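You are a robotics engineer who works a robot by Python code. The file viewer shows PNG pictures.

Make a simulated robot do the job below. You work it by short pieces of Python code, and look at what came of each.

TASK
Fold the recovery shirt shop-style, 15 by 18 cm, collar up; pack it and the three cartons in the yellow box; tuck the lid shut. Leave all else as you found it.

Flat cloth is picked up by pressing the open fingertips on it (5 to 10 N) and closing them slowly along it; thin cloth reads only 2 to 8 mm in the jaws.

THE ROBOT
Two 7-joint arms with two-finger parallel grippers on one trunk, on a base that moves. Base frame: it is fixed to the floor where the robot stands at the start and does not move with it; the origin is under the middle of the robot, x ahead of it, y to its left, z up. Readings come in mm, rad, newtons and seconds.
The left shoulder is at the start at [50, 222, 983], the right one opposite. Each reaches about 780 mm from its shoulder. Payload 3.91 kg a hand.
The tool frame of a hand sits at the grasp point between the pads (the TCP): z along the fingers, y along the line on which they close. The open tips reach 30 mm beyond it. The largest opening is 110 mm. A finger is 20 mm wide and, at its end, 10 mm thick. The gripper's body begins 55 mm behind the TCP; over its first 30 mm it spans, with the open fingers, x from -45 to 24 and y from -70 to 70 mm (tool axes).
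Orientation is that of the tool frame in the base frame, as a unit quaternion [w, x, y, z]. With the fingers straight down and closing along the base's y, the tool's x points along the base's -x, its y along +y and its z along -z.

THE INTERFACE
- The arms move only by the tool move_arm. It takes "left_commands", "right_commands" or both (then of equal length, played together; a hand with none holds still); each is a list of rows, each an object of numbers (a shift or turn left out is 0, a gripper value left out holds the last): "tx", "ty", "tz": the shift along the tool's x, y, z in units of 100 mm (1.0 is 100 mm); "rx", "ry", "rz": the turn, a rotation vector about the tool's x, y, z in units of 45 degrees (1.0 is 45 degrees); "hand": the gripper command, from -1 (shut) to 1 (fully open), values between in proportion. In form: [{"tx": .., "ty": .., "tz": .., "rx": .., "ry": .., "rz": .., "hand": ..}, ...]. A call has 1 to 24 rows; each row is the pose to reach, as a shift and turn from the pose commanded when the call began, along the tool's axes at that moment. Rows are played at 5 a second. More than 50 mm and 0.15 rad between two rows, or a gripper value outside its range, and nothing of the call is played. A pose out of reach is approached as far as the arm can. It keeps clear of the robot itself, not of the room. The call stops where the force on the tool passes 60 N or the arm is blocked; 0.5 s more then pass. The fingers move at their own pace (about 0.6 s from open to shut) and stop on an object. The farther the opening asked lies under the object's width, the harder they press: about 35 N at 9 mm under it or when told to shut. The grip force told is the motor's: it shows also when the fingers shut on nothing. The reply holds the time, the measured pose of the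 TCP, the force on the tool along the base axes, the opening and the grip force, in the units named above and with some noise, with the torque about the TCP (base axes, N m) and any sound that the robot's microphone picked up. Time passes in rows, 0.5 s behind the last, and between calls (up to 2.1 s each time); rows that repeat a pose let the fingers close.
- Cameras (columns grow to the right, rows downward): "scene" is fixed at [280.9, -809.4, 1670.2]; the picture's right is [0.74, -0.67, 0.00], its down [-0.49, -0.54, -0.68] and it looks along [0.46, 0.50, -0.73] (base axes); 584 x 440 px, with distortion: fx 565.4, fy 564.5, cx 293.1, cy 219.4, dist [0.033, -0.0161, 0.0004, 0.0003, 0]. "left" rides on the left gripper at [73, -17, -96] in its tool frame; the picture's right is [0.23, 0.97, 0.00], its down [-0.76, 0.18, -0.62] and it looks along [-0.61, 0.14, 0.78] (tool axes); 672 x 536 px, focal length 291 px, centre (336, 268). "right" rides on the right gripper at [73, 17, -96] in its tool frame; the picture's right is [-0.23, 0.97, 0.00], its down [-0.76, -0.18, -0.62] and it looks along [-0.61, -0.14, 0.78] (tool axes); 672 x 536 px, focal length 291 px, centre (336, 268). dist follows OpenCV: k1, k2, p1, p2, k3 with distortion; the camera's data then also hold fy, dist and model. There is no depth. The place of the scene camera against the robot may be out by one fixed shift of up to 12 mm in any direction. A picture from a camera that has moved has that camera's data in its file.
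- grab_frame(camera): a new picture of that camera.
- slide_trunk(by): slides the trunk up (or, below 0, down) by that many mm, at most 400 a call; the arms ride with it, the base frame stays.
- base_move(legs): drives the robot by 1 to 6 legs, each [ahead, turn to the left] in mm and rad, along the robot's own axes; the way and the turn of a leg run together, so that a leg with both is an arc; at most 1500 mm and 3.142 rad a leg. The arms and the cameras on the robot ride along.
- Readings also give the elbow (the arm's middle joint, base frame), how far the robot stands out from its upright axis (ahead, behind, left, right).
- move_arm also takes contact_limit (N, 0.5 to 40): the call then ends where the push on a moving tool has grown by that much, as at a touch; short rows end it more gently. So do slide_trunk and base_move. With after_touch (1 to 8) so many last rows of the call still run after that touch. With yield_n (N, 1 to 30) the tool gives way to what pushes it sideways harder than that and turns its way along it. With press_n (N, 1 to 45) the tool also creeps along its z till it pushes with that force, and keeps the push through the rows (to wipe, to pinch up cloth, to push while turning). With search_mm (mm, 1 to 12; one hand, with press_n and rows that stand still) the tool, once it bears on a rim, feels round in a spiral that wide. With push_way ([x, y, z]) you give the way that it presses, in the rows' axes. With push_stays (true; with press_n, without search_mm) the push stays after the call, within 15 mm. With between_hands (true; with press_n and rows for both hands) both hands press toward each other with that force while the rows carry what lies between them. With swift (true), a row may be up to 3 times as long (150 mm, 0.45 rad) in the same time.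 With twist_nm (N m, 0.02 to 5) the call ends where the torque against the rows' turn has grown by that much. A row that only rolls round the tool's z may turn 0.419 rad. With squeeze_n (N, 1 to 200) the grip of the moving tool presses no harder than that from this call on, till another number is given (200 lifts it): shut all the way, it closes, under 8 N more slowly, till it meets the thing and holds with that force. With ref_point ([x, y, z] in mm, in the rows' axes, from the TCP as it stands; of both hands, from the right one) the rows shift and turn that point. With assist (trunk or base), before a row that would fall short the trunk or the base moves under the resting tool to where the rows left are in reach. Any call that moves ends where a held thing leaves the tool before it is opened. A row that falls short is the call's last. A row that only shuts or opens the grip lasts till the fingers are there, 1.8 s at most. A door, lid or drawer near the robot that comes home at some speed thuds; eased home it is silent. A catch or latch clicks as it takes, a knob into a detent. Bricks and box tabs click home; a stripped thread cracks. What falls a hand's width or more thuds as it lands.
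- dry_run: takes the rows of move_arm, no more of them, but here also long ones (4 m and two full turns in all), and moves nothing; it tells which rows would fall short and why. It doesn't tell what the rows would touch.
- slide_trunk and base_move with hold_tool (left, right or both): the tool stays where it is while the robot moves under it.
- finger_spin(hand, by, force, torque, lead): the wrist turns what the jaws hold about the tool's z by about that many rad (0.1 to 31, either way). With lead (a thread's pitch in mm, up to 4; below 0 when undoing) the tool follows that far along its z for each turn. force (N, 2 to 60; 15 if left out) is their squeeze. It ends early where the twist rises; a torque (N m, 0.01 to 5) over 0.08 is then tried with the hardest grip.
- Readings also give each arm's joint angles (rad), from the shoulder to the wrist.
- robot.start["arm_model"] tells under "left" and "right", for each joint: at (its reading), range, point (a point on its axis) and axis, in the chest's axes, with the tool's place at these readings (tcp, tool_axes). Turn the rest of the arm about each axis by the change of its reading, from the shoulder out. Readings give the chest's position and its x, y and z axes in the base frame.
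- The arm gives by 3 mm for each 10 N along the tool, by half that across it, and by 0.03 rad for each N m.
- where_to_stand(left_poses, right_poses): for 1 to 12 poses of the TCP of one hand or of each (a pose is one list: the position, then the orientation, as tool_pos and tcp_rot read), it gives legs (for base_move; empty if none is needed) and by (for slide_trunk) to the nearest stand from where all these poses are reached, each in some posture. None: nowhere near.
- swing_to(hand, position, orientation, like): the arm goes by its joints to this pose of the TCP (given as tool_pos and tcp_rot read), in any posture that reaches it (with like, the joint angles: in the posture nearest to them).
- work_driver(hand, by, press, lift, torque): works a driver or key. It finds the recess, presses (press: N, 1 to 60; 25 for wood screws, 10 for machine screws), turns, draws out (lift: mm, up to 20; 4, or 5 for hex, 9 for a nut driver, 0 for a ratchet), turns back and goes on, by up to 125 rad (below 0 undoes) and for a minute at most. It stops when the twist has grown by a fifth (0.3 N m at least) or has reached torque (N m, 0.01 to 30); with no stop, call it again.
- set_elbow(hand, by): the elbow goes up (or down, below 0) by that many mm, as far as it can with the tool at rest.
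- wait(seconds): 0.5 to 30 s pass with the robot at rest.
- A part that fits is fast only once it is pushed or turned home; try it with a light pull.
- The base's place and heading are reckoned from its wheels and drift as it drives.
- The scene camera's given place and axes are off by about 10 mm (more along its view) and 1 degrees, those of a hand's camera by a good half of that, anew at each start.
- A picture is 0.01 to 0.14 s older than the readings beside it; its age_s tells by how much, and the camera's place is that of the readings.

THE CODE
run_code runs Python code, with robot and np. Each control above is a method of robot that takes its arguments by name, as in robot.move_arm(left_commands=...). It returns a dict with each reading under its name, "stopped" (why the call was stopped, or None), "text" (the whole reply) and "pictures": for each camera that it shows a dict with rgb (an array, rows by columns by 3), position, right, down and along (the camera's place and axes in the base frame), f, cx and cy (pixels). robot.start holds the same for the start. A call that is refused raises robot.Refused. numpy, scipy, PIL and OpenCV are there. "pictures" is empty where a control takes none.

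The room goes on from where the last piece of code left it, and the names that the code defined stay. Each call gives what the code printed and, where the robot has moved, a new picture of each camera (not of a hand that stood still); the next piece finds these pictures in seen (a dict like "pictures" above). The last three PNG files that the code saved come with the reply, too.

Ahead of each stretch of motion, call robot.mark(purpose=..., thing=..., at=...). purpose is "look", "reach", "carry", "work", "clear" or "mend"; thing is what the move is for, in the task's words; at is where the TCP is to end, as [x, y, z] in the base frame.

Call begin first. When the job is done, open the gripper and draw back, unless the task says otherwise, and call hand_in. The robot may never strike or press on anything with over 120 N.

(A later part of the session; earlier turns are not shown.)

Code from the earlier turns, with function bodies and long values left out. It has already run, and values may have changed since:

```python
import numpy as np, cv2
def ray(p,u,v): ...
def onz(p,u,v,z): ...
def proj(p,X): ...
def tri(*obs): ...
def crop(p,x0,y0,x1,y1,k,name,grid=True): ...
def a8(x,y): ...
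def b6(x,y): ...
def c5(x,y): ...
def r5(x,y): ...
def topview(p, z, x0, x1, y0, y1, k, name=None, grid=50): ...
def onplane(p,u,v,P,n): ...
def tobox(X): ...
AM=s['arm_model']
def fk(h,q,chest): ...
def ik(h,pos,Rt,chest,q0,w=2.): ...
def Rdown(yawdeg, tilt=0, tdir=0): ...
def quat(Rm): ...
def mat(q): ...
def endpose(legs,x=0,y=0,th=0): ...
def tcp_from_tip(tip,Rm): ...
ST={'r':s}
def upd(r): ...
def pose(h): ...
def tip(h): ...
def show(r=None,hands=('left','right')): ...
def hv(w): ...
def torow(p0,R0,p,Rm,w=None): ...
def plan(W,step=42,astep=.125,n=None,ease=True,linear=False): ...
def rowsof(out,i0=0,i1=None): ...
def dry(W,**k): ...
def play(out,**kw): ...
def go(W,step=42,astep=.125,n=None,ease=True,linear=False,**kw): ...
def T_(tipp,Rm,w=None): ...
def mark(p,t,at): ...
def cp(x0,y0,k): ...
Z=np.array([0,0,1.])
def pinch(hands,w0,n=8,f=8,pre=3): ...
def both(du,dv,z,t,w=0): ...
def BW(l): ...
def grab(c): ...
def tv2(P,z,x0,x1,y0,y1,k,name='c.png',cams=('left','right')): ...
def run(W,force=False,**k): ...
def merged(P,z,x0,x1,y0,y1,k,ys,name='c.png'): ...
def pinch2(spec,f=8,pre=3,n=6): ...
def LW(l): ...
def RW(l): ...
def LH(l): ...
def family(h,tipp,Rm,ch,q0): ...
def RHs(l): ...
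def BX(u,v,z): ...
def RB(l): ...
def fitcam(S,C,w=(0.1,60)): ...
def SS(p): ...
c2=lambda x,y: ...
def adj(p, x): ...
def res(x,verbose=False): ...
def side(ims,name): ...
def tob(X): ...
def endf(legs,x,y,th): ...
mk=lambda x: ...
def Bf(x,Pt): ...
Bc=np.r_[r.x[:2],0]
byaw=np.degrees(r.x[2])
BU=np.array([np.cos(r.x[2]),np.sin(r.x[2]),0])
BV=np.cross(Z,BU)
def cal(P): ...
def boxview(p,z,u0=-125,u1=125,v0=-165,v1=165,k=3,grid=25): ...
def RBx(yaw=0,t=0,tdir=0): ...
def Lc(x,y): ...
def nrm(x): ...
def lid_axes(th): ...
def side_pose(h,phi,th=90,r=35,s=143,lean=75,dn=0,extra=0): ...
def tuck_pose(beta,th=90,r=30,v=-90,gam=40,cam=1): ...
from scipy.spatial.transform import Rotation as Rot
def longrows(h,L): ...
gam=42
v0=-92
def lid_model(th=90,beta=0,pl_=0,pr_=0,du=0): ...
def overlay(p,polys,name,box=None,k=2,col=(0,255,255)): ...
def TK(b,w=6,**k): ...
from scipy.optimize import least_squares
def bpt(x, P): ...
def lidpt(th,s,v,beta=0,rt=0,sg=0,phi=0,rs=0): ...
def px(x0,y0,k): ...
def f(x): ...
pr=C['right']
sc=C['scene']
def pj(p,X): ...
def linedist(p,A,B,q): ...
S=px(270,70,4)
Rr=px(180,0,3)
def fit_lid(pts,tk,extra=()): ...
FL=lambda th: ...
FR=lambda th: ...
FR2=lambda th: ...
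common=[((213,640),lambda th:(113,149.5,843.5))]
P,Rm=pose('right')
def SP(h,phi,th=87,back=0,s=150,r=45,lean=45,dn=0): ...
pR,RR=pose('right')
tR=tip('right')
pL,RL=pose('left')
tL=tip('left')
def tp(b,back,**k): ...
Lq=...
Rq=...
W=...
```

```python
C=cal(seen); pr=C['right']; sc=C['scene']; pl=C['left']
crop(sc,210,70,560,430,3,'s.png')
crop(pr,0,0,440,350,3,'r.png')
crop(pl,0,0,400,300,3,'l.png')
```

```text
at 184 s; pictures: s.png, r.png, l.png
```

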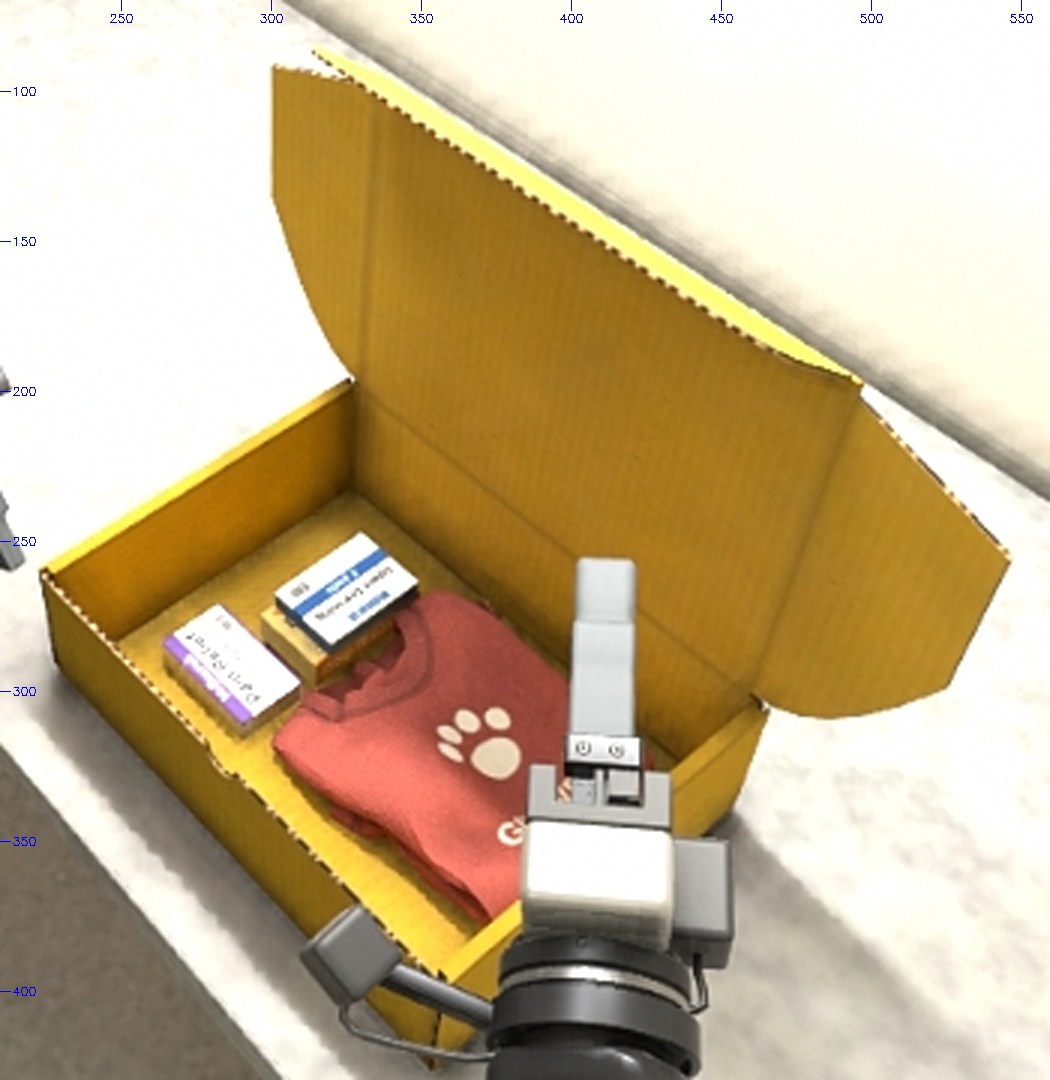

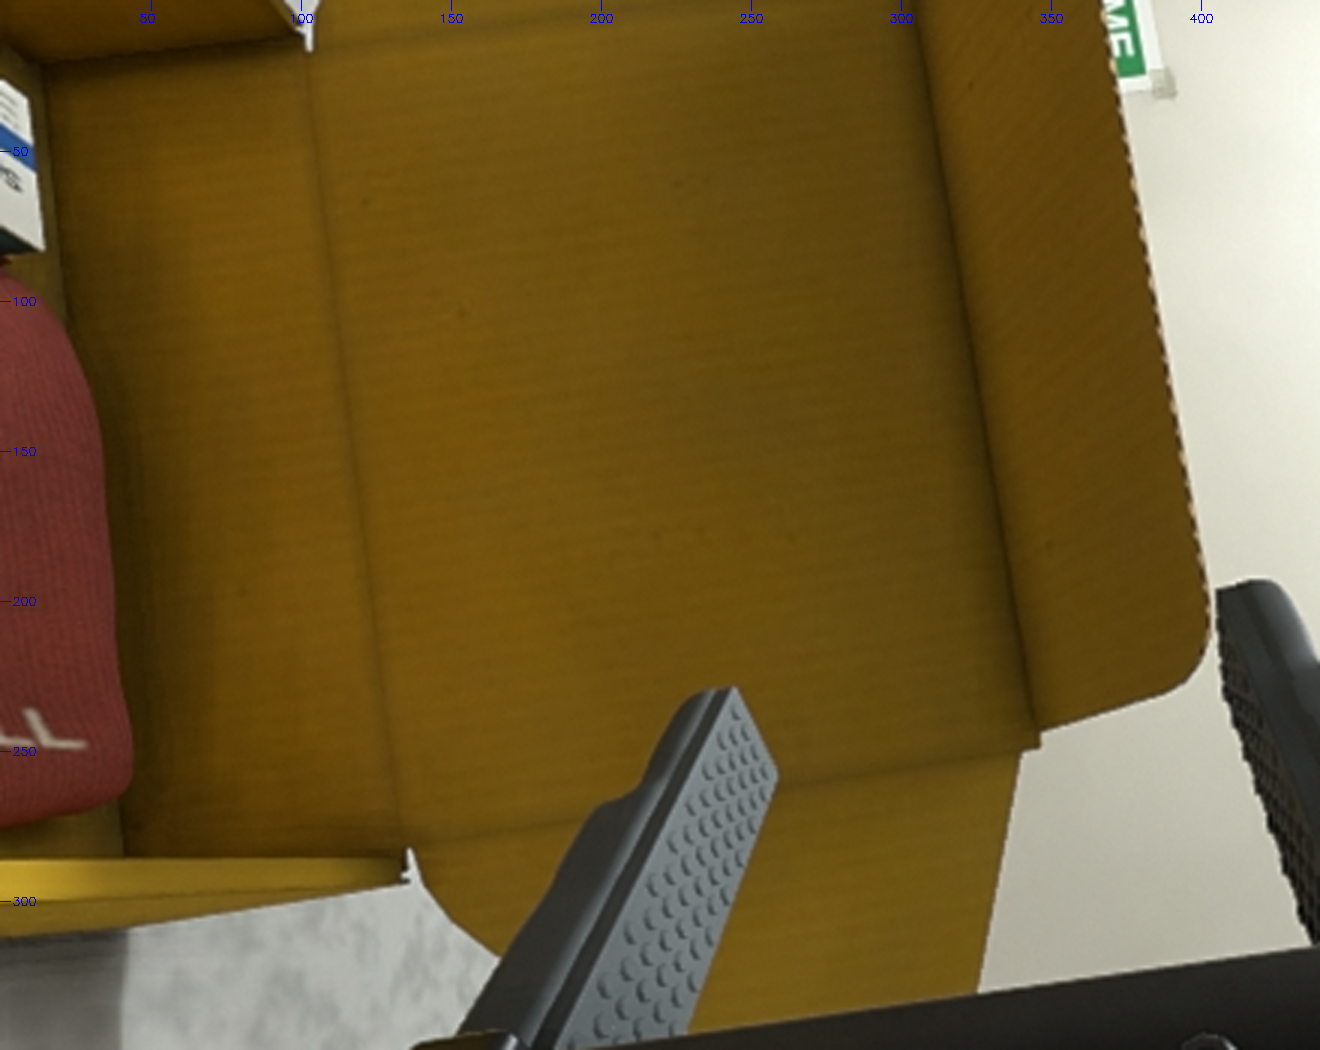

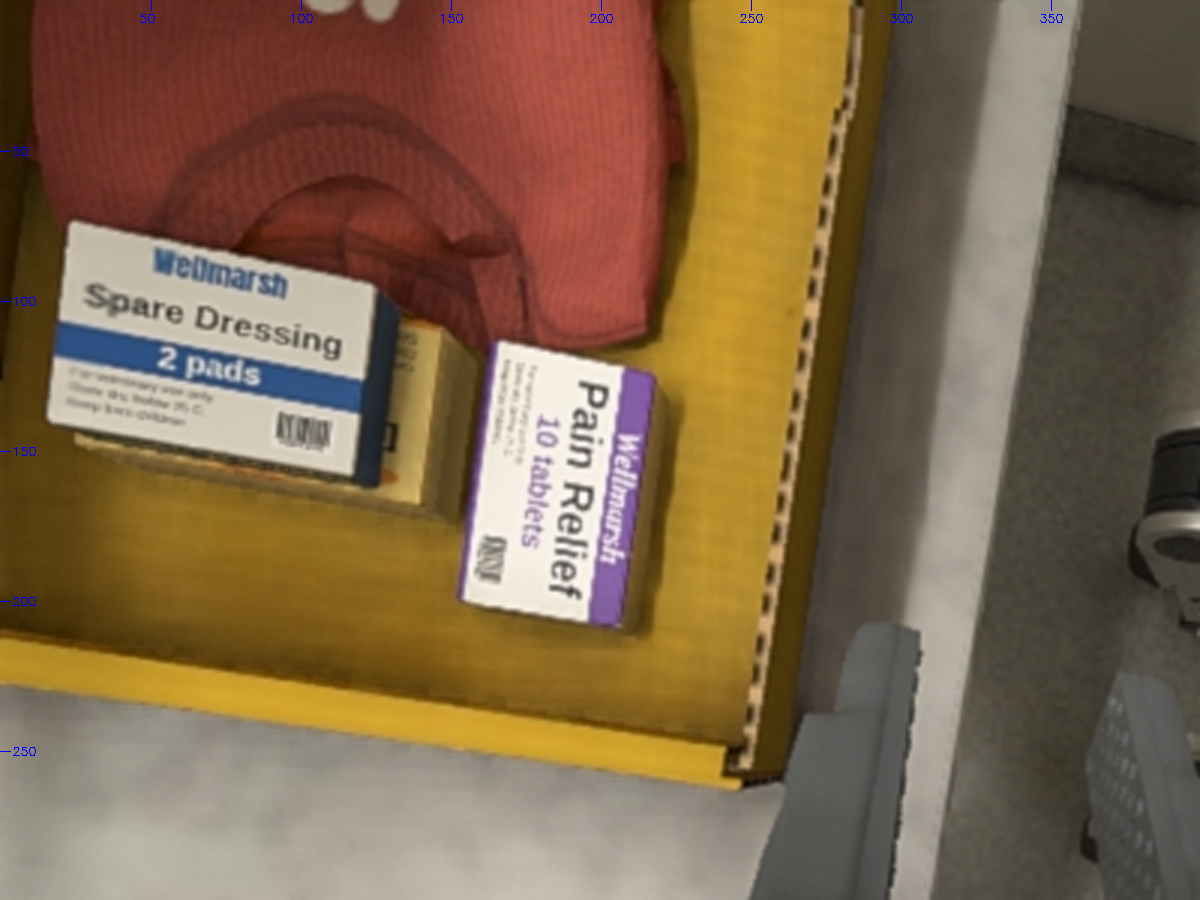

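```python
S=px(210,70,3); Rr=px(0,0,3); Ll=px(0,0,3)
def fitall(pts,lines,y0,free=None,show_=True):
    # y: du,dv,yaw,th,beta,phiL,phiR ; pts: (cam,pixel,F(y)) ; lines: (cam,pixel,F(y)->(A,B))
    y0=np.array(y0,float); free=list(range(len(y0))) if free is None else free
    def g(z):
        y=y0.copy(); y[free]=z; x=[y[0],y[1],0,y[2],0,0]; e=[]
        for p,q,F in pts: e+=list(pj(p,bpt(x,F(y) if callable(F) else F))-np.array(q))
        for p,q,F in lines:
            A,B=F(y) if callable(F) else F; e.append(linedist(p,bpt(x,A),bpt(x,B),q))
        return np.array(e)
    r=least_squares(g,y0[free],loss='soft_l1'); y=y0.copy(); y[free]=r.x
    if show_: print('du dv yaw th beta phiL phiR',np.round(y,1).tolist(),'\n',np.round(r.fun,1).tolist())
    return y
fl=lambda s,r:(lambda y:lidpt(y[3],s,148,sg=1,phi=y[5],rs=r)); fr=lambda s,r:(lambda y:lidpt(y[3],s,-148,sg=-1,phi=y[6],rs=r))
tke=lambda rt,v1=-100,v2=0:(lambda y:(lidpt(y[3],230,v1,y[4],rt),lidpt(y[3],230,v2,y[4],rt)))
pts=[(sc,S(273,66),fl(192,85)),(sc,S(272,195),fl(101,85)),(sc,S(1011,558),fr(192,85)),(sc,S(947,686),fr(101,85)),(sc,S(863,381),fr(230,0)),(sc,S(43,571),(-115.5,160.5,933)),(sc,S(769,708),(115.5,-160.5,933)),(sc,S(352,488),(113,149.5,843.5)),(sc,S(55,666),(-115.5,160.5,841)),
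     (pr,Rr(1041,746),fr(230,0)),(pr,Rr(48,65),(113,149.5,843.5)),(pl,Ll(728,745),(-112,149.5,933))]
lines=[(sc,S(420,125),tke(78)),(sc,S(700,305),tke(78)),(pr,Rr(1104,0),tke(78)),(pr,Rr(1200,560),tke(78)),(pr,Rr(917,0),tke(0)),(pl,Ll(830,180),((-114.3,20,933),(-114.3,140,933))),(pl,Ll(748,720),((-114.3,20,933),(-114.3,140,933))),(pl,Ll(10,632),((-100,149.5,933),(50,149.5,933)))]
y=fitall(pts,lines,[3,0,1,90,50,0,0],free=[0,1,2,3,4])
x=[y[0],y[1],0,y[2],0,0]
O=bpt(x,lidpt(y[3],0,-148)); ea=nrm(bpt(x,lidpt(y[3],100,-148))-O); er=nrm(bpt(x,lidpt(y[3],0,-248))-O); nn=np.cross(ea,er)
for p,q in [(pr,Rr(*a)) for a in ((410,848),(425,885),(450,920),(500,957),(1020,752),(978,990))]+[(sc,S(*a)) for a in ((760,697),(775,708),(800,716),(840,718),(890,708),(947,686),(1011,558),(863,397))]:
    X=np.ravel(onplane(p,q[0],q[1],O,nn)); print(np.round([(X-O)@ea,(X-O)@er],1),end=' ')
```

```text
du dv yaw th beta phiL phiR [2.9, -5.2, 0.8, 91.2, 54.3, 0.0, 0.0] 
 [-0.0, -1.5, -0.3, -0.9, -0.1, -0.9, -0.9, 0.0, -0.6, -1.1, -1.4, -0.8, -1.2, 1.1, -0.2, -0.3, 0.0, -0.3, 4.6, -0.0, 0.5, 6.0, 2.2, -1.0, -0.4, 0.4, 1.5, -1.3, -2.7, -0.9, 0.2, -0.3]
[ 1.9 -1.1] [ 5.3 12.5] [12.1 25.9] [27.2 41.4] [2.172e+02 1.000e-01] [188.3  81.3] [8.2 7.6] [ 8.8 16.9] [16.6 30.2] [35.4 48.6] [65.  67.8] [102.   85.9] [190.8  85.6] [221.3   3.6]
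at 184 s; pictures: none, as the robot has not moved
```

```python
byaw0=-4.765186735675075
def set_frame(y):
    global Bc,BU,BV,byaw
    c=bpt([y[0],y[1],0,y[2],0,0],(0,0,841)); Bc=np.array([c[0],c[1],0.]); byaw=byaw0+y[2]
    a=np.radians(byaw); BU=np.array([np.cos(a),np.sin(a),0]); BV=np.array([-np.sin(a),np.cos(a),0])
set_frame(y); YB=y.copy(); HZ=934.0
print(Bc,byaw, tob(ST['r']['chest position']), tob(tip('left')), tob(tip('right')))
TH=91
def tp(b): return tuck_pose(b,gam=43,th=90)[1]
Lq=[(BX(-110,190,1030),RBx(90,40,-90)),(BX(-10,245,1095),RBx(90,43,-90)),(BX(80,258,1132),RBx(90,45,-90)),SP('left',0,TH,back=78)]
Rq=[(BX(-25,-200,1140),tp(75)),(BX(25,-245,1140),tp(40)),(BX(85,-258,1140),tp(10)),SP('right',0,TH,back=78)]
for ph in (0,20,40,60,78,93):
    Lq.append(SP('left',ph,TH)); Rq.append(SP('right',ph,TH))
for th in (78,68,58,50,42,38):
    Lq.append(SP('left',93,th)); Rq.append(SP('right',93,th))
Lq.append(SP('left',93,40,back=70)); Rq.append(SP('right',93,40,back=70))
print(robot.dry_run(left_commands=longrows('left',Lq),right_commands=longrows('right',Rq))['text'])
```

```text
[ 709.11409072 -472.64166221    0.        ] -3.948083017672579 [-483.1   15.4 1179.3] [-165.4  134.3  981.9] [ -43.8 -155.  1138.6]
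left hand would fall short: row 14, 15, 16, 17 (row 14: joint 3, 5 at its end (1 is at the shoulder); short by 20.0 mm and 0.122 rad; another posture of the arm reaches the last pose; with assist the robot looks for a place from which the rows are in reach)
right hand would fall short: row 4, 13, 14, 15, 16, 17 (row 4: the arm is stretched; short by 10.0 mm and 0.035 rad; another posture of the arm reaches the last pose; with assist the robot looks for a place from which the rows are in reach)
at 184 s; pictures: scene
```

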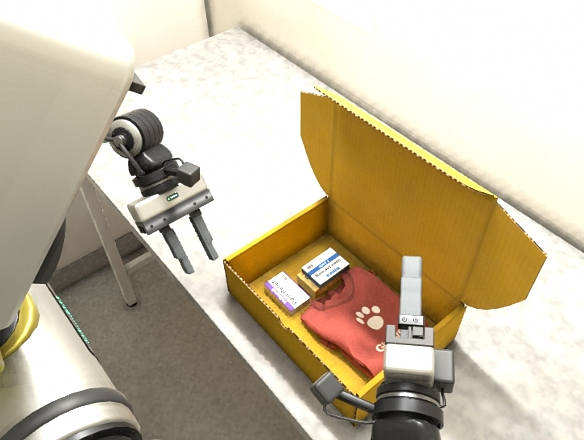

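```python
print(fk('left',ST['r']['left_joint angles'],(np.array(ST['r']['chest position']),-0.068)))
print(pose('left')[0], ST['r']['left_elbow'], ST['r']['chest axes'])
```

```text
(array([ 553.35674921, -308.63778199, 1007.33827391]), array([[-0.0709589 , -0.99625438, -0.04944544],
       [-0.79180405,  0.08640621, -0.6046344 ],
       [ 0.60664192, -0.00375224, -0.79496714]]), array([[ 288.80657689, -269.96207338, 1179.3       ],
       [ 293.18240276, -205.71090881, 1179.3       ],
       [ 328.44178363, -123.8255084 , 1184.65978179],
       [ 428.93739722,   59.40882109, 1194.97104478],
       [ 484.1824275 ,  -16.01944689, 1182.83708336],
       [ 562.79673697, -193.77215963, 1158.39054044],
       [ 560.0439512 , -227.02835754, 1114.67043671]]))
[ 554.9 -309.2 1005.8] [431.1, 59.5, 1195.9] [[0.9974, -0.0722, 0.0004], [0.0722, 0.9974, 0.0], [-0.0004, 0.0, 1.0]]
at 184 s; pictures: none, as the robot has not moved
```

```python
def chest_now(dz=0,du=0):
    r=ST['r']; ax=np.array(r['chest axes']); return (np.array(r['chest position'])+Z*dz+BU*du, float(np.arctan2(ax[0][1],ax[0][0])))
def scan(h,P,Rm,ch,q3s=np.arange(-2.5,2.6,0.35),q0=None,verbose=True):
    rg=np.array(AM[h]['range']); out=[]; tcp=np.array(P)-30*Rm[:,2]
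    q0=np.array(ST['r'][h+'_joint angles']) if q0 is None else np.array(q0)
    for q3 in q3s:
      for seed in (q0,[1.57+q3*-0.5-0.8,1,q3,2,-1.5,0.8,-1],[0.3,0.9,q3,2,-2.5,0.5,-1],[0.3,0.9,q3,2,0.5,-0.5,-2.5],[0.3,0.9,q3,2,0.5,-0.5,2]):
        def g(z):
            q=np.insert(z,2,q3); p,Rt,_=fk(h,q,ch)
            return np.concatenate([p-tcp,200*Rot.from_matrix(Rt@Rm.T).as_rotvec()])
        lo=np.delete(rg[:,0],2); hi=np.delete(rg[:,1],2)
        r=least_squares(g,np.clip(np.delete(np.array(seed,float),2),lo+1e-3,hi-1e-3),bounds=(lo,hi),max_nfev=40)
        if np.linalg.norm(r.fun)<1.5:
            q=np.insert(r.x,2,q3)
            if not any(np.abs(q-o).max()<0.05 for o,_ in out): out.append((q,tob(fk(h,q,ch)[2][3])))
    if verbose:
        for q,e in out: print('  ',np.round(q,2).tolist(),'elbow',np.round(e).tolist())
    return out
ch=chest_now()
for th in (91,68,50,40):
    print('th',th); scan('left',*SP('left',93,th),ch,q3s=(-2.4,-2,-1.6,-1.2,-0.8,-0.4,0))
```

```text
th 91
   [2.41, 0.4, -2.4, 1.91, -1.81, 0.84, 1.61] elbow [-235.0, 341.0, 1378.0]
   [2.41, 0.4, -2.4, 1.91, 1.33, -0.84, -1.53] elbow [-235.0, 341.0, 1377.0]
   [2.1, 0.6, -2.0, 1.91, -1.98, 1.16, 1.48] elbow [-207.0, 390.0, 1302.0]
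   [2.1, 0.6, -2.0, 1.91, 1.16, -1.16, -1.66] elbow [-207.0, 390.0, 1302.0]
   [1.77, 0.66, -1.6, 1.91, -2.13, 1.41, 1.35] elbow [-190.0, 404.0, 1229.0]
   [1.77, 0.66, -1.6, 1.91, 1.01, -1.41, -1.79] elbow [-190.0, 404.0, 1228.0]
   [1.44, 0.62, -1.2, 1.91, -2.31, 1.63, 1.18] elbow [-180.0, 394.0, 1154.0]
   [1.44, 0.62, -1.2, 1.91, 0.83, -1.63, -1.96] elbow [-180.0, 394.0, 1154.0]
   [1.13, 0.44, -0.8, 1.91, -2.59, 1.85, 0.92] elbow [-177.0, 351.0, 1075.0]
   [1.13, 0.44, -0.8, 1.91, 0.56, -1.85, -2.22] elbow [-177.0, 351.0, 1074.0]
   [0.87, 0.08, -0.4, 1.91, 0.08, -1.99, -2.68] elbow [-192.0, 252.0, 1003.0]
th 68
   [2.22, 0.44, -2.4, 2.33, 0.49, -1.33, -0.84] elbow [-205.0, 352.0, 1334.0]
   [1.84, 0.68, -2.0, 2.33, -2.76, 1.51, 1.92] elbow [-196.0, 411.0, 1236.0]
   [1.84, 0.68, -2.0, 2.33, 0.38, -1.51, -1.22] elbow [-196.0, 411.0, 1236.0]
   [1.45, 0.75, -1.6, 2.33, 0.26, -1.61, -1.51] elbow [-203.0, 426.0, 1151.0]
   [1.06, 0.7, -1.2, 2.33, 0.12, -1.67, -1.81] elbow [-219.0, 415.0, 1069.0]
   [0.68, 0.5, -0.8, 2.33, -0.07, -1.68, -2.2] elbow [-253.0, 366.0, 979.0]
   [0.31, -0.04, -0.4, 2.33, -0.36, -1.53, -2.84] elbow [-324.0, 218.0, 902.0]
th 50
   [1.77, 0.44, -2.4, 2.35, -0.09, -1.88, -0.82] elbow [-159.0, 351.0, 1218.0]
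   [1.38, 0.68, -2.0, 2.35, -0.36, -1.78, -1.25] elbow [-196.0, 411.0, 1124.0]
   [1.38, 0.68, -2.0, 2.36, 2.78, 1.78, 1.9] elbow [-196.0, 411.0, 1124.0]
   [0.98, 0.75, -1.6, 2.35, -0.52, -1.65, -1.53] elbow [-240.0, 426.0, 1051.0]
   [0.98, 0.75, -1.6, 2.36, 2.62, 1.65, 1.61] elbow [-240.0, 426.0, 1051.0]
   [0.59, 0.7, -1.2, 2.35, -0.63, -1.48, -1.79] elbow [-293.0, 415.0, 985.0]
   [0.59, 0.7, -1.2, 2.36, 2.51, 1.48, 1.36] elbow [-293.0, 415.0, 984.0]
   [0.2, 0.49, -0.8, 2.35, -0.72, -1.23, -2.1] elbow [-365.0, 365.0, 918.0]
   [0.2, 0.49, -0.8, 2.36, 2.43, 1.23, 1.04] elbow [-365.0, 365.0, 918.0]
   [-0.18, -0.06, -0.4, 2.35, -0.63, -0.79, -2.73] elbow [-467.0, 211.0, 884.0]
   [-0.18, -0.06, -0.4, 2.36, 2.51, 0.79, 0.41] elbow [-468.0, 211.0, 884.0]
th 40
   [1.14, 0.67, -2.0, 2.24, -0.75, -1.81, -1.26] elbow [-214.0, 408.0, 1070.0]
   [1.14, 0.67, -2.0, 2.24, 2.4, 1.81, 1.88] elbow [-214.0, 408.0, 1070.0]
   [0.77, 0.74, -1.6, 2.24, -0.91, -1.58, -1.46] elbow [-271.0, 423.0, 1011.0]
   [0.77, 0.74, -1.6, 2.24, 2.23, 1.58, 1.68] elbow [-271.0, 423.0, 1011.0]
   [0.39, 0.69, -1.2, 2.24, -1.02, -1.34, -1.63] elbow [-334.0, 413.0, 959.0]
   [0.39, 0.69, -1.2, 2.24, 2.12, 1.34, 1.51] elbow [-334.0, 413.0, 959.0]
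   [0.02, 0.49, -0.8, 2.24, -1.12, -1.01, -1.83] elbow [-412.0, 366.0, 911.0]
   [0.02, 0.49, -0.8, 2.24, 2.03, 1.01, 1.32] elbow [-412.0, 366.0, 911.0]
   [-0.31, 0.01, -0.4, 2.24, -1.09, -0.47, -2.22] elbow [-507.0, 233.0, 890.0]
   [-0.31, 0.01, -0.4, 2.24, 2.06, 0.47, 0.92] elbow [-507.0, 233.0, 890.0]
at 184 s; pictures: none, as the robot has not moved
```

```python
def CP(h,phi,phit,w,th=91,lean=45,sc_=155.7,rc=39.3,th0=91):
    c,_=side_pose(h,phi,th=th,r=rc,s=sc_,dn=1.5)
    _,Rm=side_pose(h,phit,th=th0,lean=lean)
    sg=1 if h=='left' else -1; a,m=lid_axes(th0); p=np.radians(phit); n=-m*np.cos(p)+sg*BV*np.sin(p)
    return c-n*w/2-Rm[:,0]*8,Rm
def pre(h):
    P,_=SP(h,0,TH,back=74); return P-6*BU,SP(h,13,TH)[1]
Lq=[(BX(-110,190,1030),RBx(92,40,-88)),(BX(-10,240,1095),RBx(98,43,-82)),(BX(75,255,1132),SP('left',15,TH)[1]),pre('left')]
Rq=[(BX(-25,-200,1140),tp(75)),(BX(25,-240,1140),tp(42)),(BX(80,-255,1140),tp(18)),pre('right')]
SEQ=[(0,0,6,91),(20,20,6,91),(40,40,6,91),(60,60,6,91),(70,68,12,91),(80,66,24,91),(90,58,40,91),(97,45,56,91),(99,28,70,90),(99,12,70,85),(99,3,70,75),(99,0,70,60),(99,0,70,45),(99,0,70,35),(99,0,70,25)]
for a in SEQ:
    Lq.append(CP('left',*a)); Rq.append(CP('right',*a))
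print(robot.dry_run(left_commands=longrows('left',Lq),right_commands=longrows('right',Rq))['text'])
print(len(Lq),[tob(P).tolist() for P,_ in Lq])
```

```text
every row is in reach
19 [[-110.0, 190.0, 1030.0], [-10.0, 240.0, 1095.0], [75.0, 255.0, 1132.0], [112.0, 245.3, 1136.3], [115.6, 193.0, 1084.0], [100.3, 189.7, 1084.3], [87.1, 181.5, 1084.5], [77.4, 169.2, 1084.7], [73.2, 159.4, 1084.8], [68.6, 147.6, 1084.9], [62.4, 135.5, 1085.0], [54.1, 128.9, 1085.1], [41.8, 131.9, 1084.6], [26.5, 141.6, 1080.7], [1.1, 147.2, 1069.2], [-32.3, 149.0, 1044.3], [-58.3, 149.0, 1011.4], [-70.5, 149.0, 986.3], [-78.2, 149.0, 959.4]]
at 184 s; pictures: scene
```

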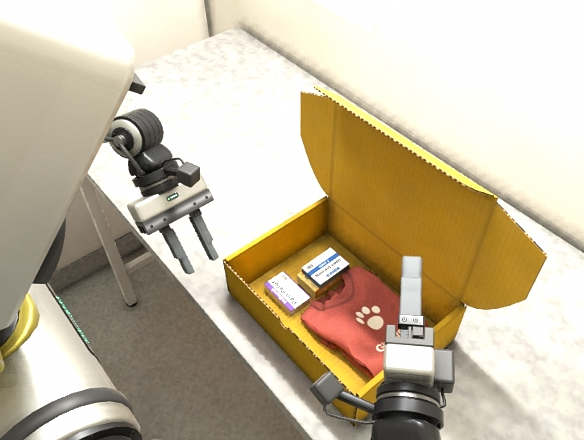

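```python
mark('reach','side flaps of the lid',SP('right',0,TH,back=30)[0])
W={'left':[T_(P,Rm,w) for (P,Rm),w in zip(Lq[:4],(36,42,46,46))],'right':[T_(P,Rm,w) for (P,Rm),w in zip(Rq[:4],(68,56,46,46))]}
run(W)
```

```text
rows 16 every row is in reach
t 188.7 stopped None base [229.7, -427.9, -0.068] chest z 1179.6
left tcp [832.8, -215.5, 1157.6] tip [ 835.8 -236.4 1136.3] z [ 0.1  -0.7  -0.71] F [-0.3, 0.0, -0.3] open 46.0 grip 0.0 elbow [533.7, -38.2, 1234.5] q [1.82, 0.733, -1.637, 0.888, -0.771, 1.456, -1.143]
right tcp [799.0, -744.4, 1154.8] tip [ 804.8 -724.  1133.6] z [ 0.19  0.68 -0.71] F [0.7, 0.2, 0.5] open 46.0 grip 0.1 elbow [478.9, -816.0, 1296.9] q [-1.035, 2.571, 0.583, 0.747, 0.003, 1.436, -1.503]
>> left joints allow a turn about the tool's z of: [1.92, -4.363]
>> right joints allow a turn about the tool's z of: [4.363, -1.571]
at 189 s; pictures: scene, right, left
```

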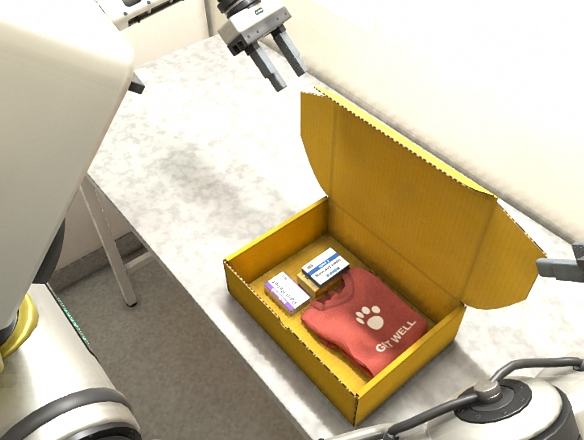

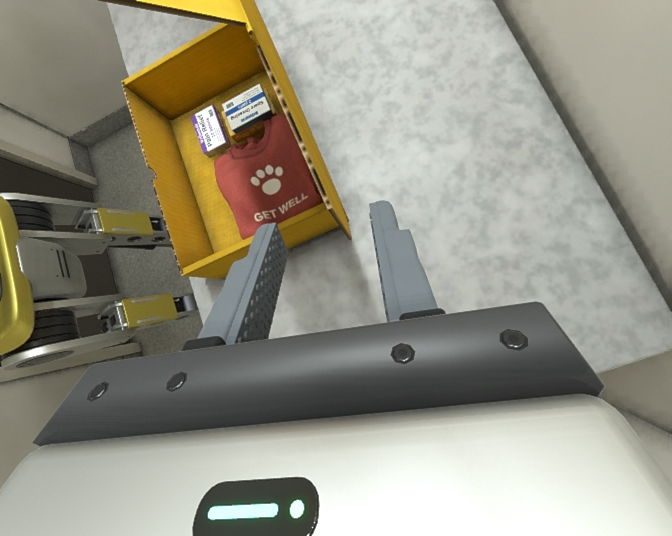

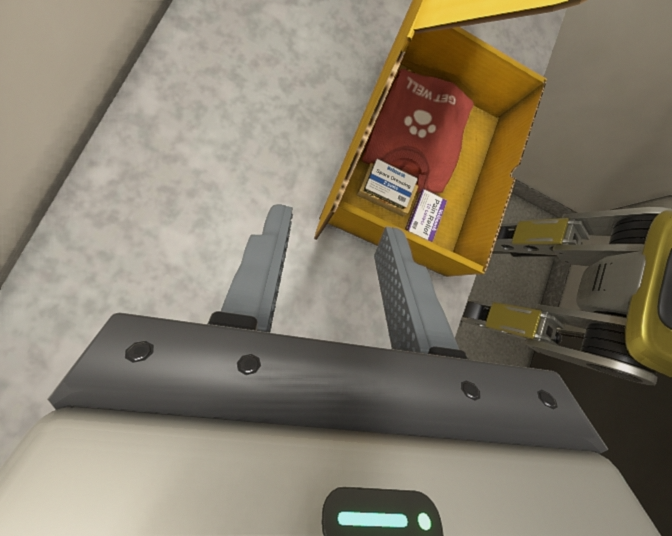

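```python
C=cal(seen); pr=C['right']; sc=C['scene']; pl=C['left']
SIDE=[(2,0),(5.3,12.5),(12,26),(27,41.5),(65,68),(101,85),(190,85),(220,0)]
def box_model():
    return [[BX(-115.5,160.5,933),BX(115.5,160.5,933),BX(115.5,-160.5,933),BX(-115.5,-160.5,933),BX(-115.5,160.5,933)]]
M=lid_model(91,54)+box_model()
overlay(pr,M,'r.png',(100,0,420,300),3)
overlay(pl,M,'l.png',(270,0,590,300),3)
Lq=[CP('left',*a) for a in SEQ]; Rq=[CP('right',*a) for a in SEQ]
print(robot.dry_run(left_commands=longrows('left',Lq),right_commands=longrows('right',Rq))['text'])
```

```text
right hand would fall short: row 1 (row 1: joint 1, 2 at its end (1 is at the shoulder); short by 42.0 mm and 0.14 rad; another posture of the arm reaches the last pose; with assist the robot looks for a place from which the rows are in reach)
at 189 s; pictures: scene, r.png, l.png
```

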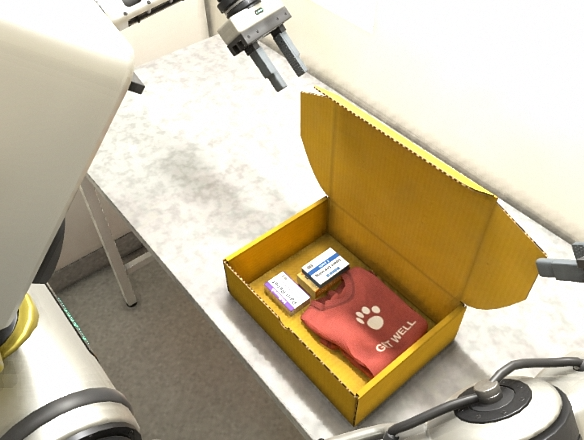

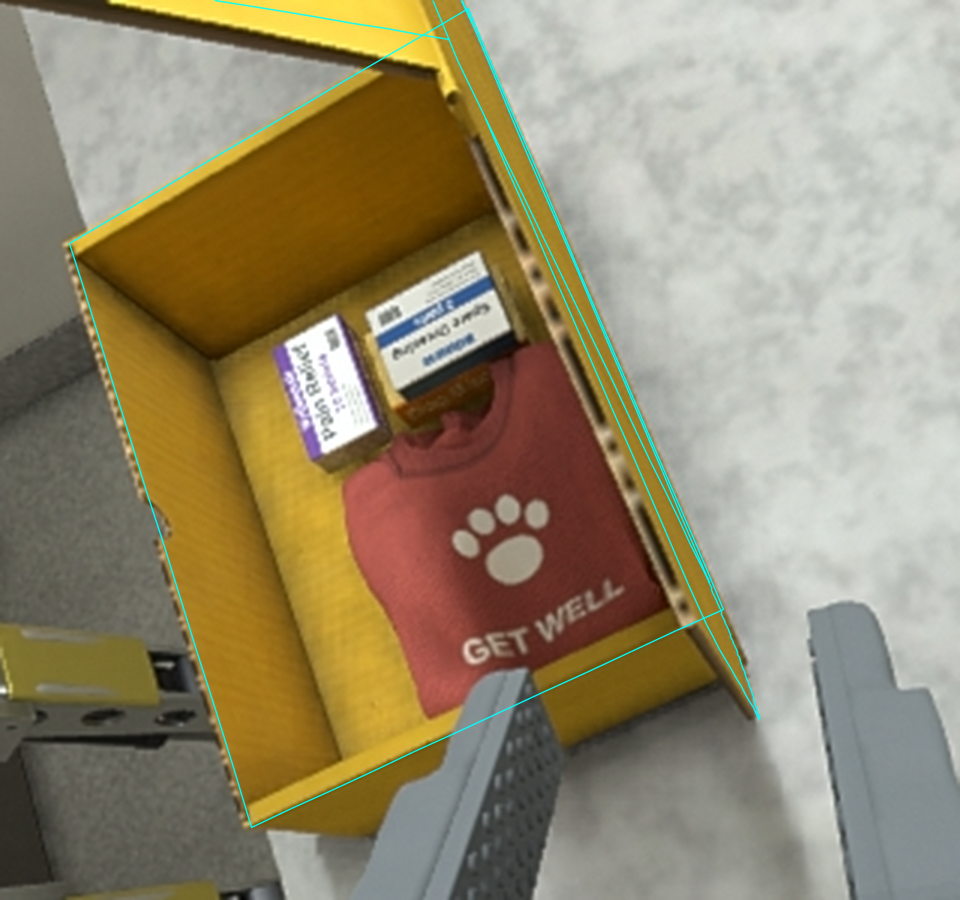

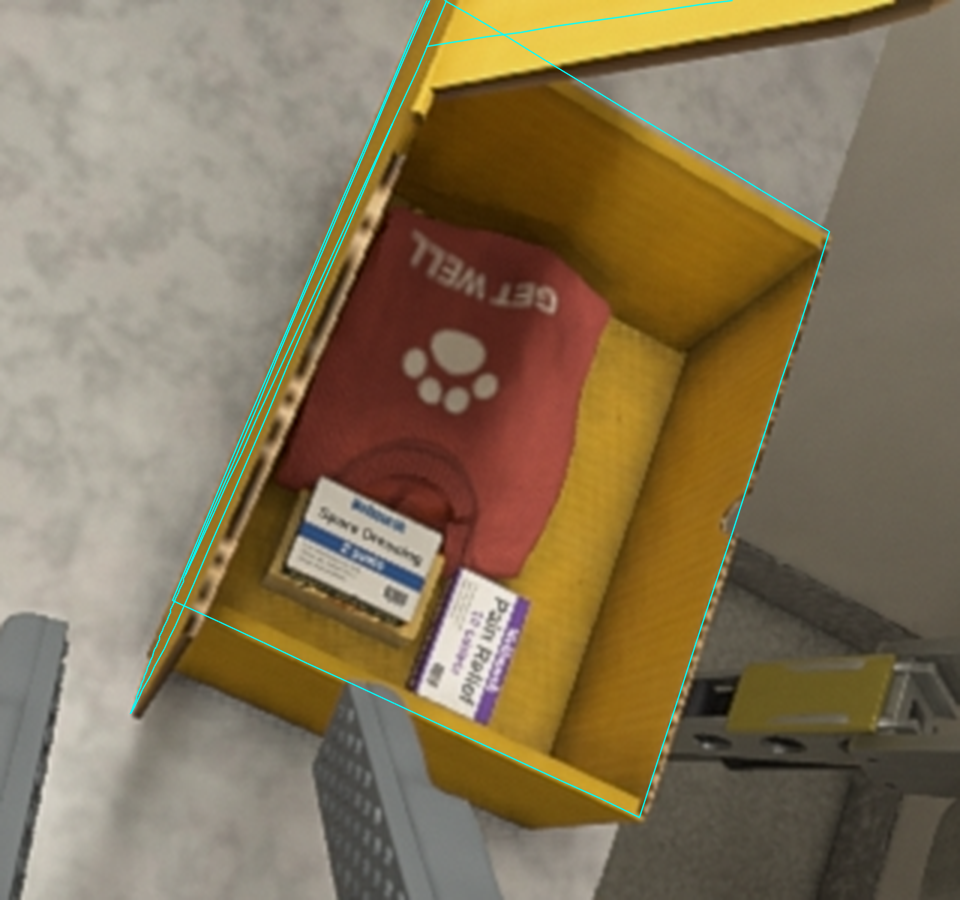

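```python
TH=90.3
def CP(h,phi,phit,w,th=TH,lean=45,sc_=154,rc=39.3,th0=TH):
    c,_=side_pose(h,phi,th=th,r=rc,s=sc_,dn=1.5)
    _,Rm=side_pose(h,phit,th=th0,lean=lean)
    sg=1 if h=='left' else -1; a,m=lid_axes(th0); p=np.radians(phit); n=-m*np.cos(p)+sg*BV*np.sin(p)
    return c-n*w/2-Rm[:,0]*8,Rm
for p0 in (10,13,16,19):
    W={}
    for h in ('left','right'):
        P,Rm=SP(h,p0,TH,s=148)
        W[h]=[T_(P-35*Rm[:,2]+BU*6,Rm,46),T_(P+BU*2,Rm,30)]
    print(p0,end=' '); dry(W,step=22)
```

```text
10 rows 5 every row is in reach
13 rows 5 every row is in reach
16 rows 5 every row is in reach
19 rows 5 every row is in reach
at 189 s; pictures: scene
```

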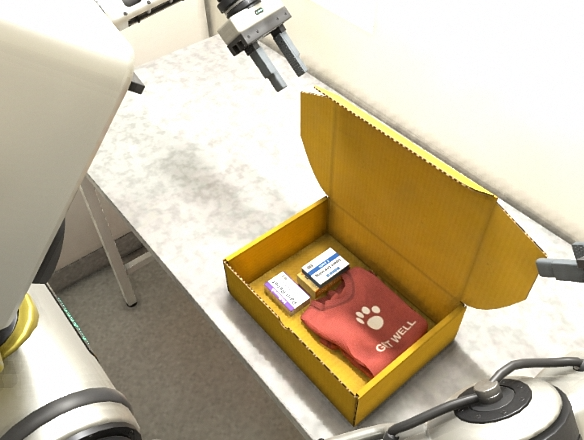

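```python
W={}
for h in ('left','right'):
    P,Rm=SP(h,12,TH,s=148)
    W[h]=[T_(P-35*Rm[:,2]+BU*6,Rm,42),T_(P+BU*1,Rm,6)]
run(W,step=20)
mark('work','side flaps: fold them in',SP('right',62,TH,back=30)[0])
W={h:[T_(*SP(h,p,TH,s=148),6) for p in (20,30,40,50,62)] for h in ('left','right')}
run(W,astep=0.10)
print(ST['r']['left_moment'],ST['r']['right_moment'])
```

```text
rows 5 every row is in reach
t 190.9 stopped None base [229.7, -427.9, -0.068] chest z 1180.1
left tcp [825.7, -265.8, 1105.3] tip [ 828.5 -286.9 1084.2] z [ 0.09 -0.7  -0.7 ] F [-0.2, -0.9, 0.4] open 14.0 grip 0.3 elbow [537.5, -34.3, 1214.4] q [1.721, 0.742, -1.637, 1.08, -0.798, 1.257, -1.103]
right tcp [796.7, -694.0, 1105.0] tip [ 802.2 -673.5 1083.8] z [ 0.18  0.68 -0.71] F [-0.4, 0.1, 1.3] open 6.8 grip 1.8 elbow [475.4, -823.1, 1292.1] q [-1.044, 2.548, 0.628, 1.012, -0.045, 1.185, -1.51]
>> left joints allow a turn about the tool's z of: [1.92, -4.363]
>> right joints allow a turn about the tool's z of: [4.538, -1.571]
rows 11 every row is in reach
t 193.5 stopped None base [229.7, -427.9, -0.068] chest z 1178.4
left tcp [779.3, -298.1, 1102.4] tip [ 797.2 -309.3 1081.1] z [ 0.6  -0.37 -0.71] F [0.6, 2.4, 0.9] open 5.8 grip 1.1 elbow [487.5, -3.5, 1284.0] q [2.155, 0.859, -2.121, 1.883, -1.688, 0.691, 0.642]
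right tcp [752.2, -653.8, 1104.1] tip [ 771.4 -645.2 1082.7] z [ 0.64  0.29 -0.71] F [-0.1, -2.1, -0.8] open 5.9 grip 0.8 elbow [405.3, -817.7, 1380.6] q [-0.578, 2.557, 0.384, 1.881, -1.11, 0.243, 0.33]
>> left joints allow a turn about the tool's z of: [3.665, -2.269]
>> right joints allow a turn about the tool's z of: [2.618, -3.491]
[-0.03, 0.02, -0.05] [0.02, -0.01, 0.04]
at 194 s; pictures: scene, right, left
```

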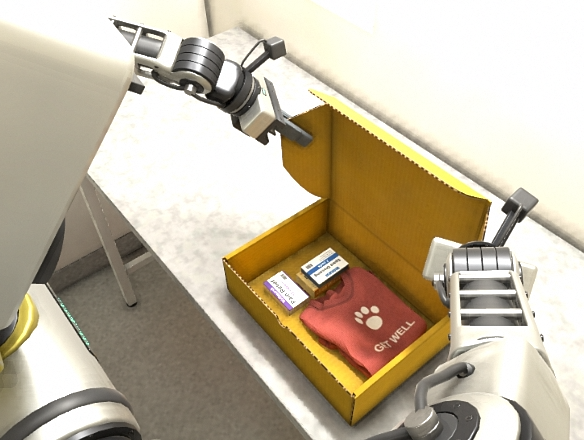

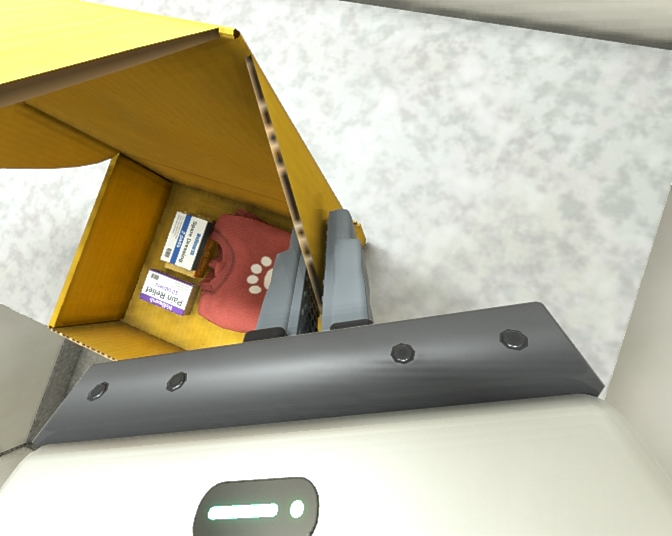

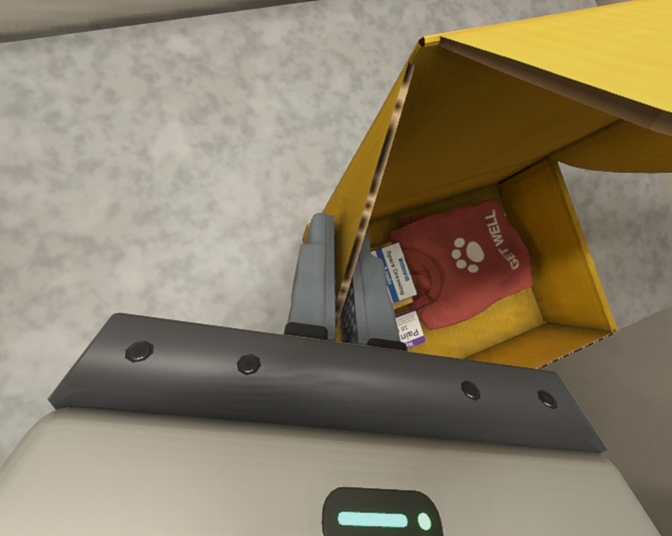

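```python
SEQ1=[(70,67,12),(80,65,25),(90,57,41),(96,44,57),(98,27,70)]
W={h:[T_(*CP(h,*a),a[2]) for a in SEQ1] for h in ('left','right')}
mark('work','side flaps: press them in past square',CP('right',98,27,70)[0])
run(W,astep=0.085,step=10)
print(ST['r']['left_moment'],ST['r']['right_moment'])
```

```text
rows 12 every row is in reach
t 196.7 stopped None base [229.7, -427.9, -0.068] chest z 1178.4
left tcp [752.8, -322.7, 1103.6] tip [ 761.2 -341.9 1082.2] z [ 0.28 -0.64 -0.71] F [-0.3, 2.9, 0.9] open 69.7 grip 0.2 elbow [497.9, 6.0, 1242.4] q [1.93, 0.909, -1.852, 1.73, -1.063, 0.813, -0.421]
right tcp [731.5, -627.6, 1104.6] tip [ 742.3 -609.5 1083.3] z [ 0.36  0.6  -0.71] F [-0.7, -3.9, 0.2] open 69.7 grip 1.0 elbow [417.7, -884.6, 1277.5] q [-0.993, 2.232, 0.977, 1.7, -0.785, 0.74, -0.668]
>> left joints allow a turn about the tool's z of: [2.618, -3.84]
>> right joints allow a turn about the tool's z of: [4.363, -2.443]
[0.04, 0.0, 0.14] [-0.03, 0.01, -0.15]
at 197 s; pictures: scene, right, left
```

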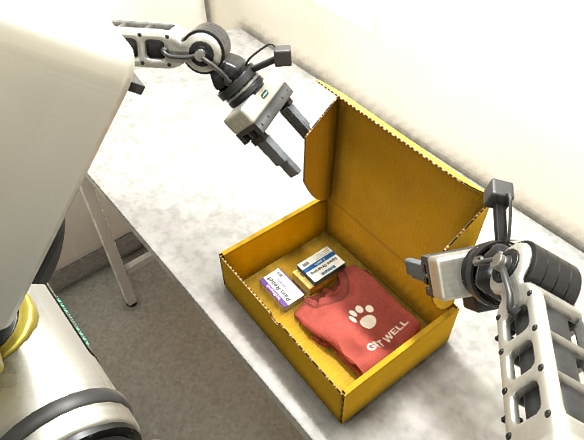

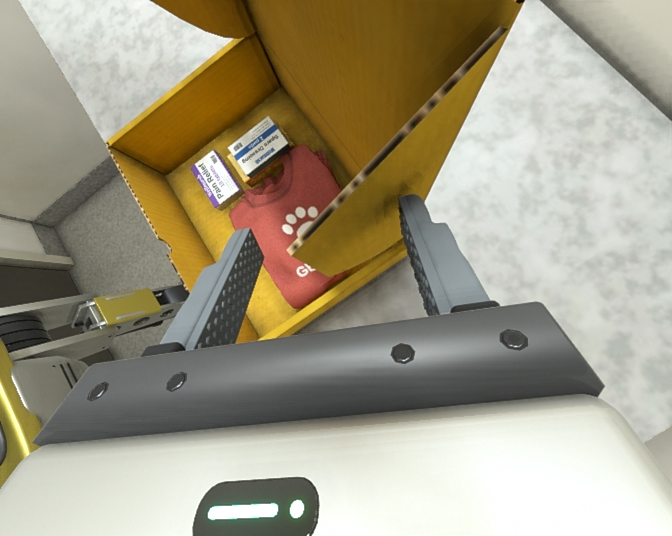

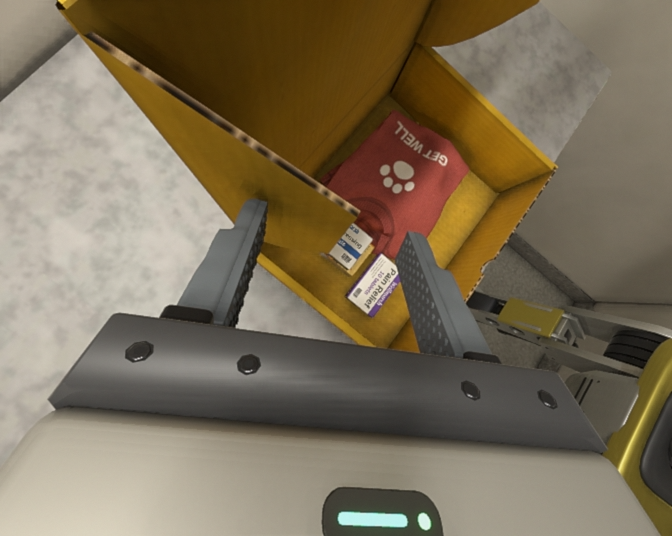

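```python
C=cal(seen); pr=C['right']; sc=C['scene']; pl=C['left']
crop(sc,210,70,520,430,3,'s.png')
crop(pr,90,0,540,350,3,'r.png')
crop(pl,40,0,580,360,3,'l.png')
```

```text
at 197 s; pictures: s.png, r.png, l.png
```

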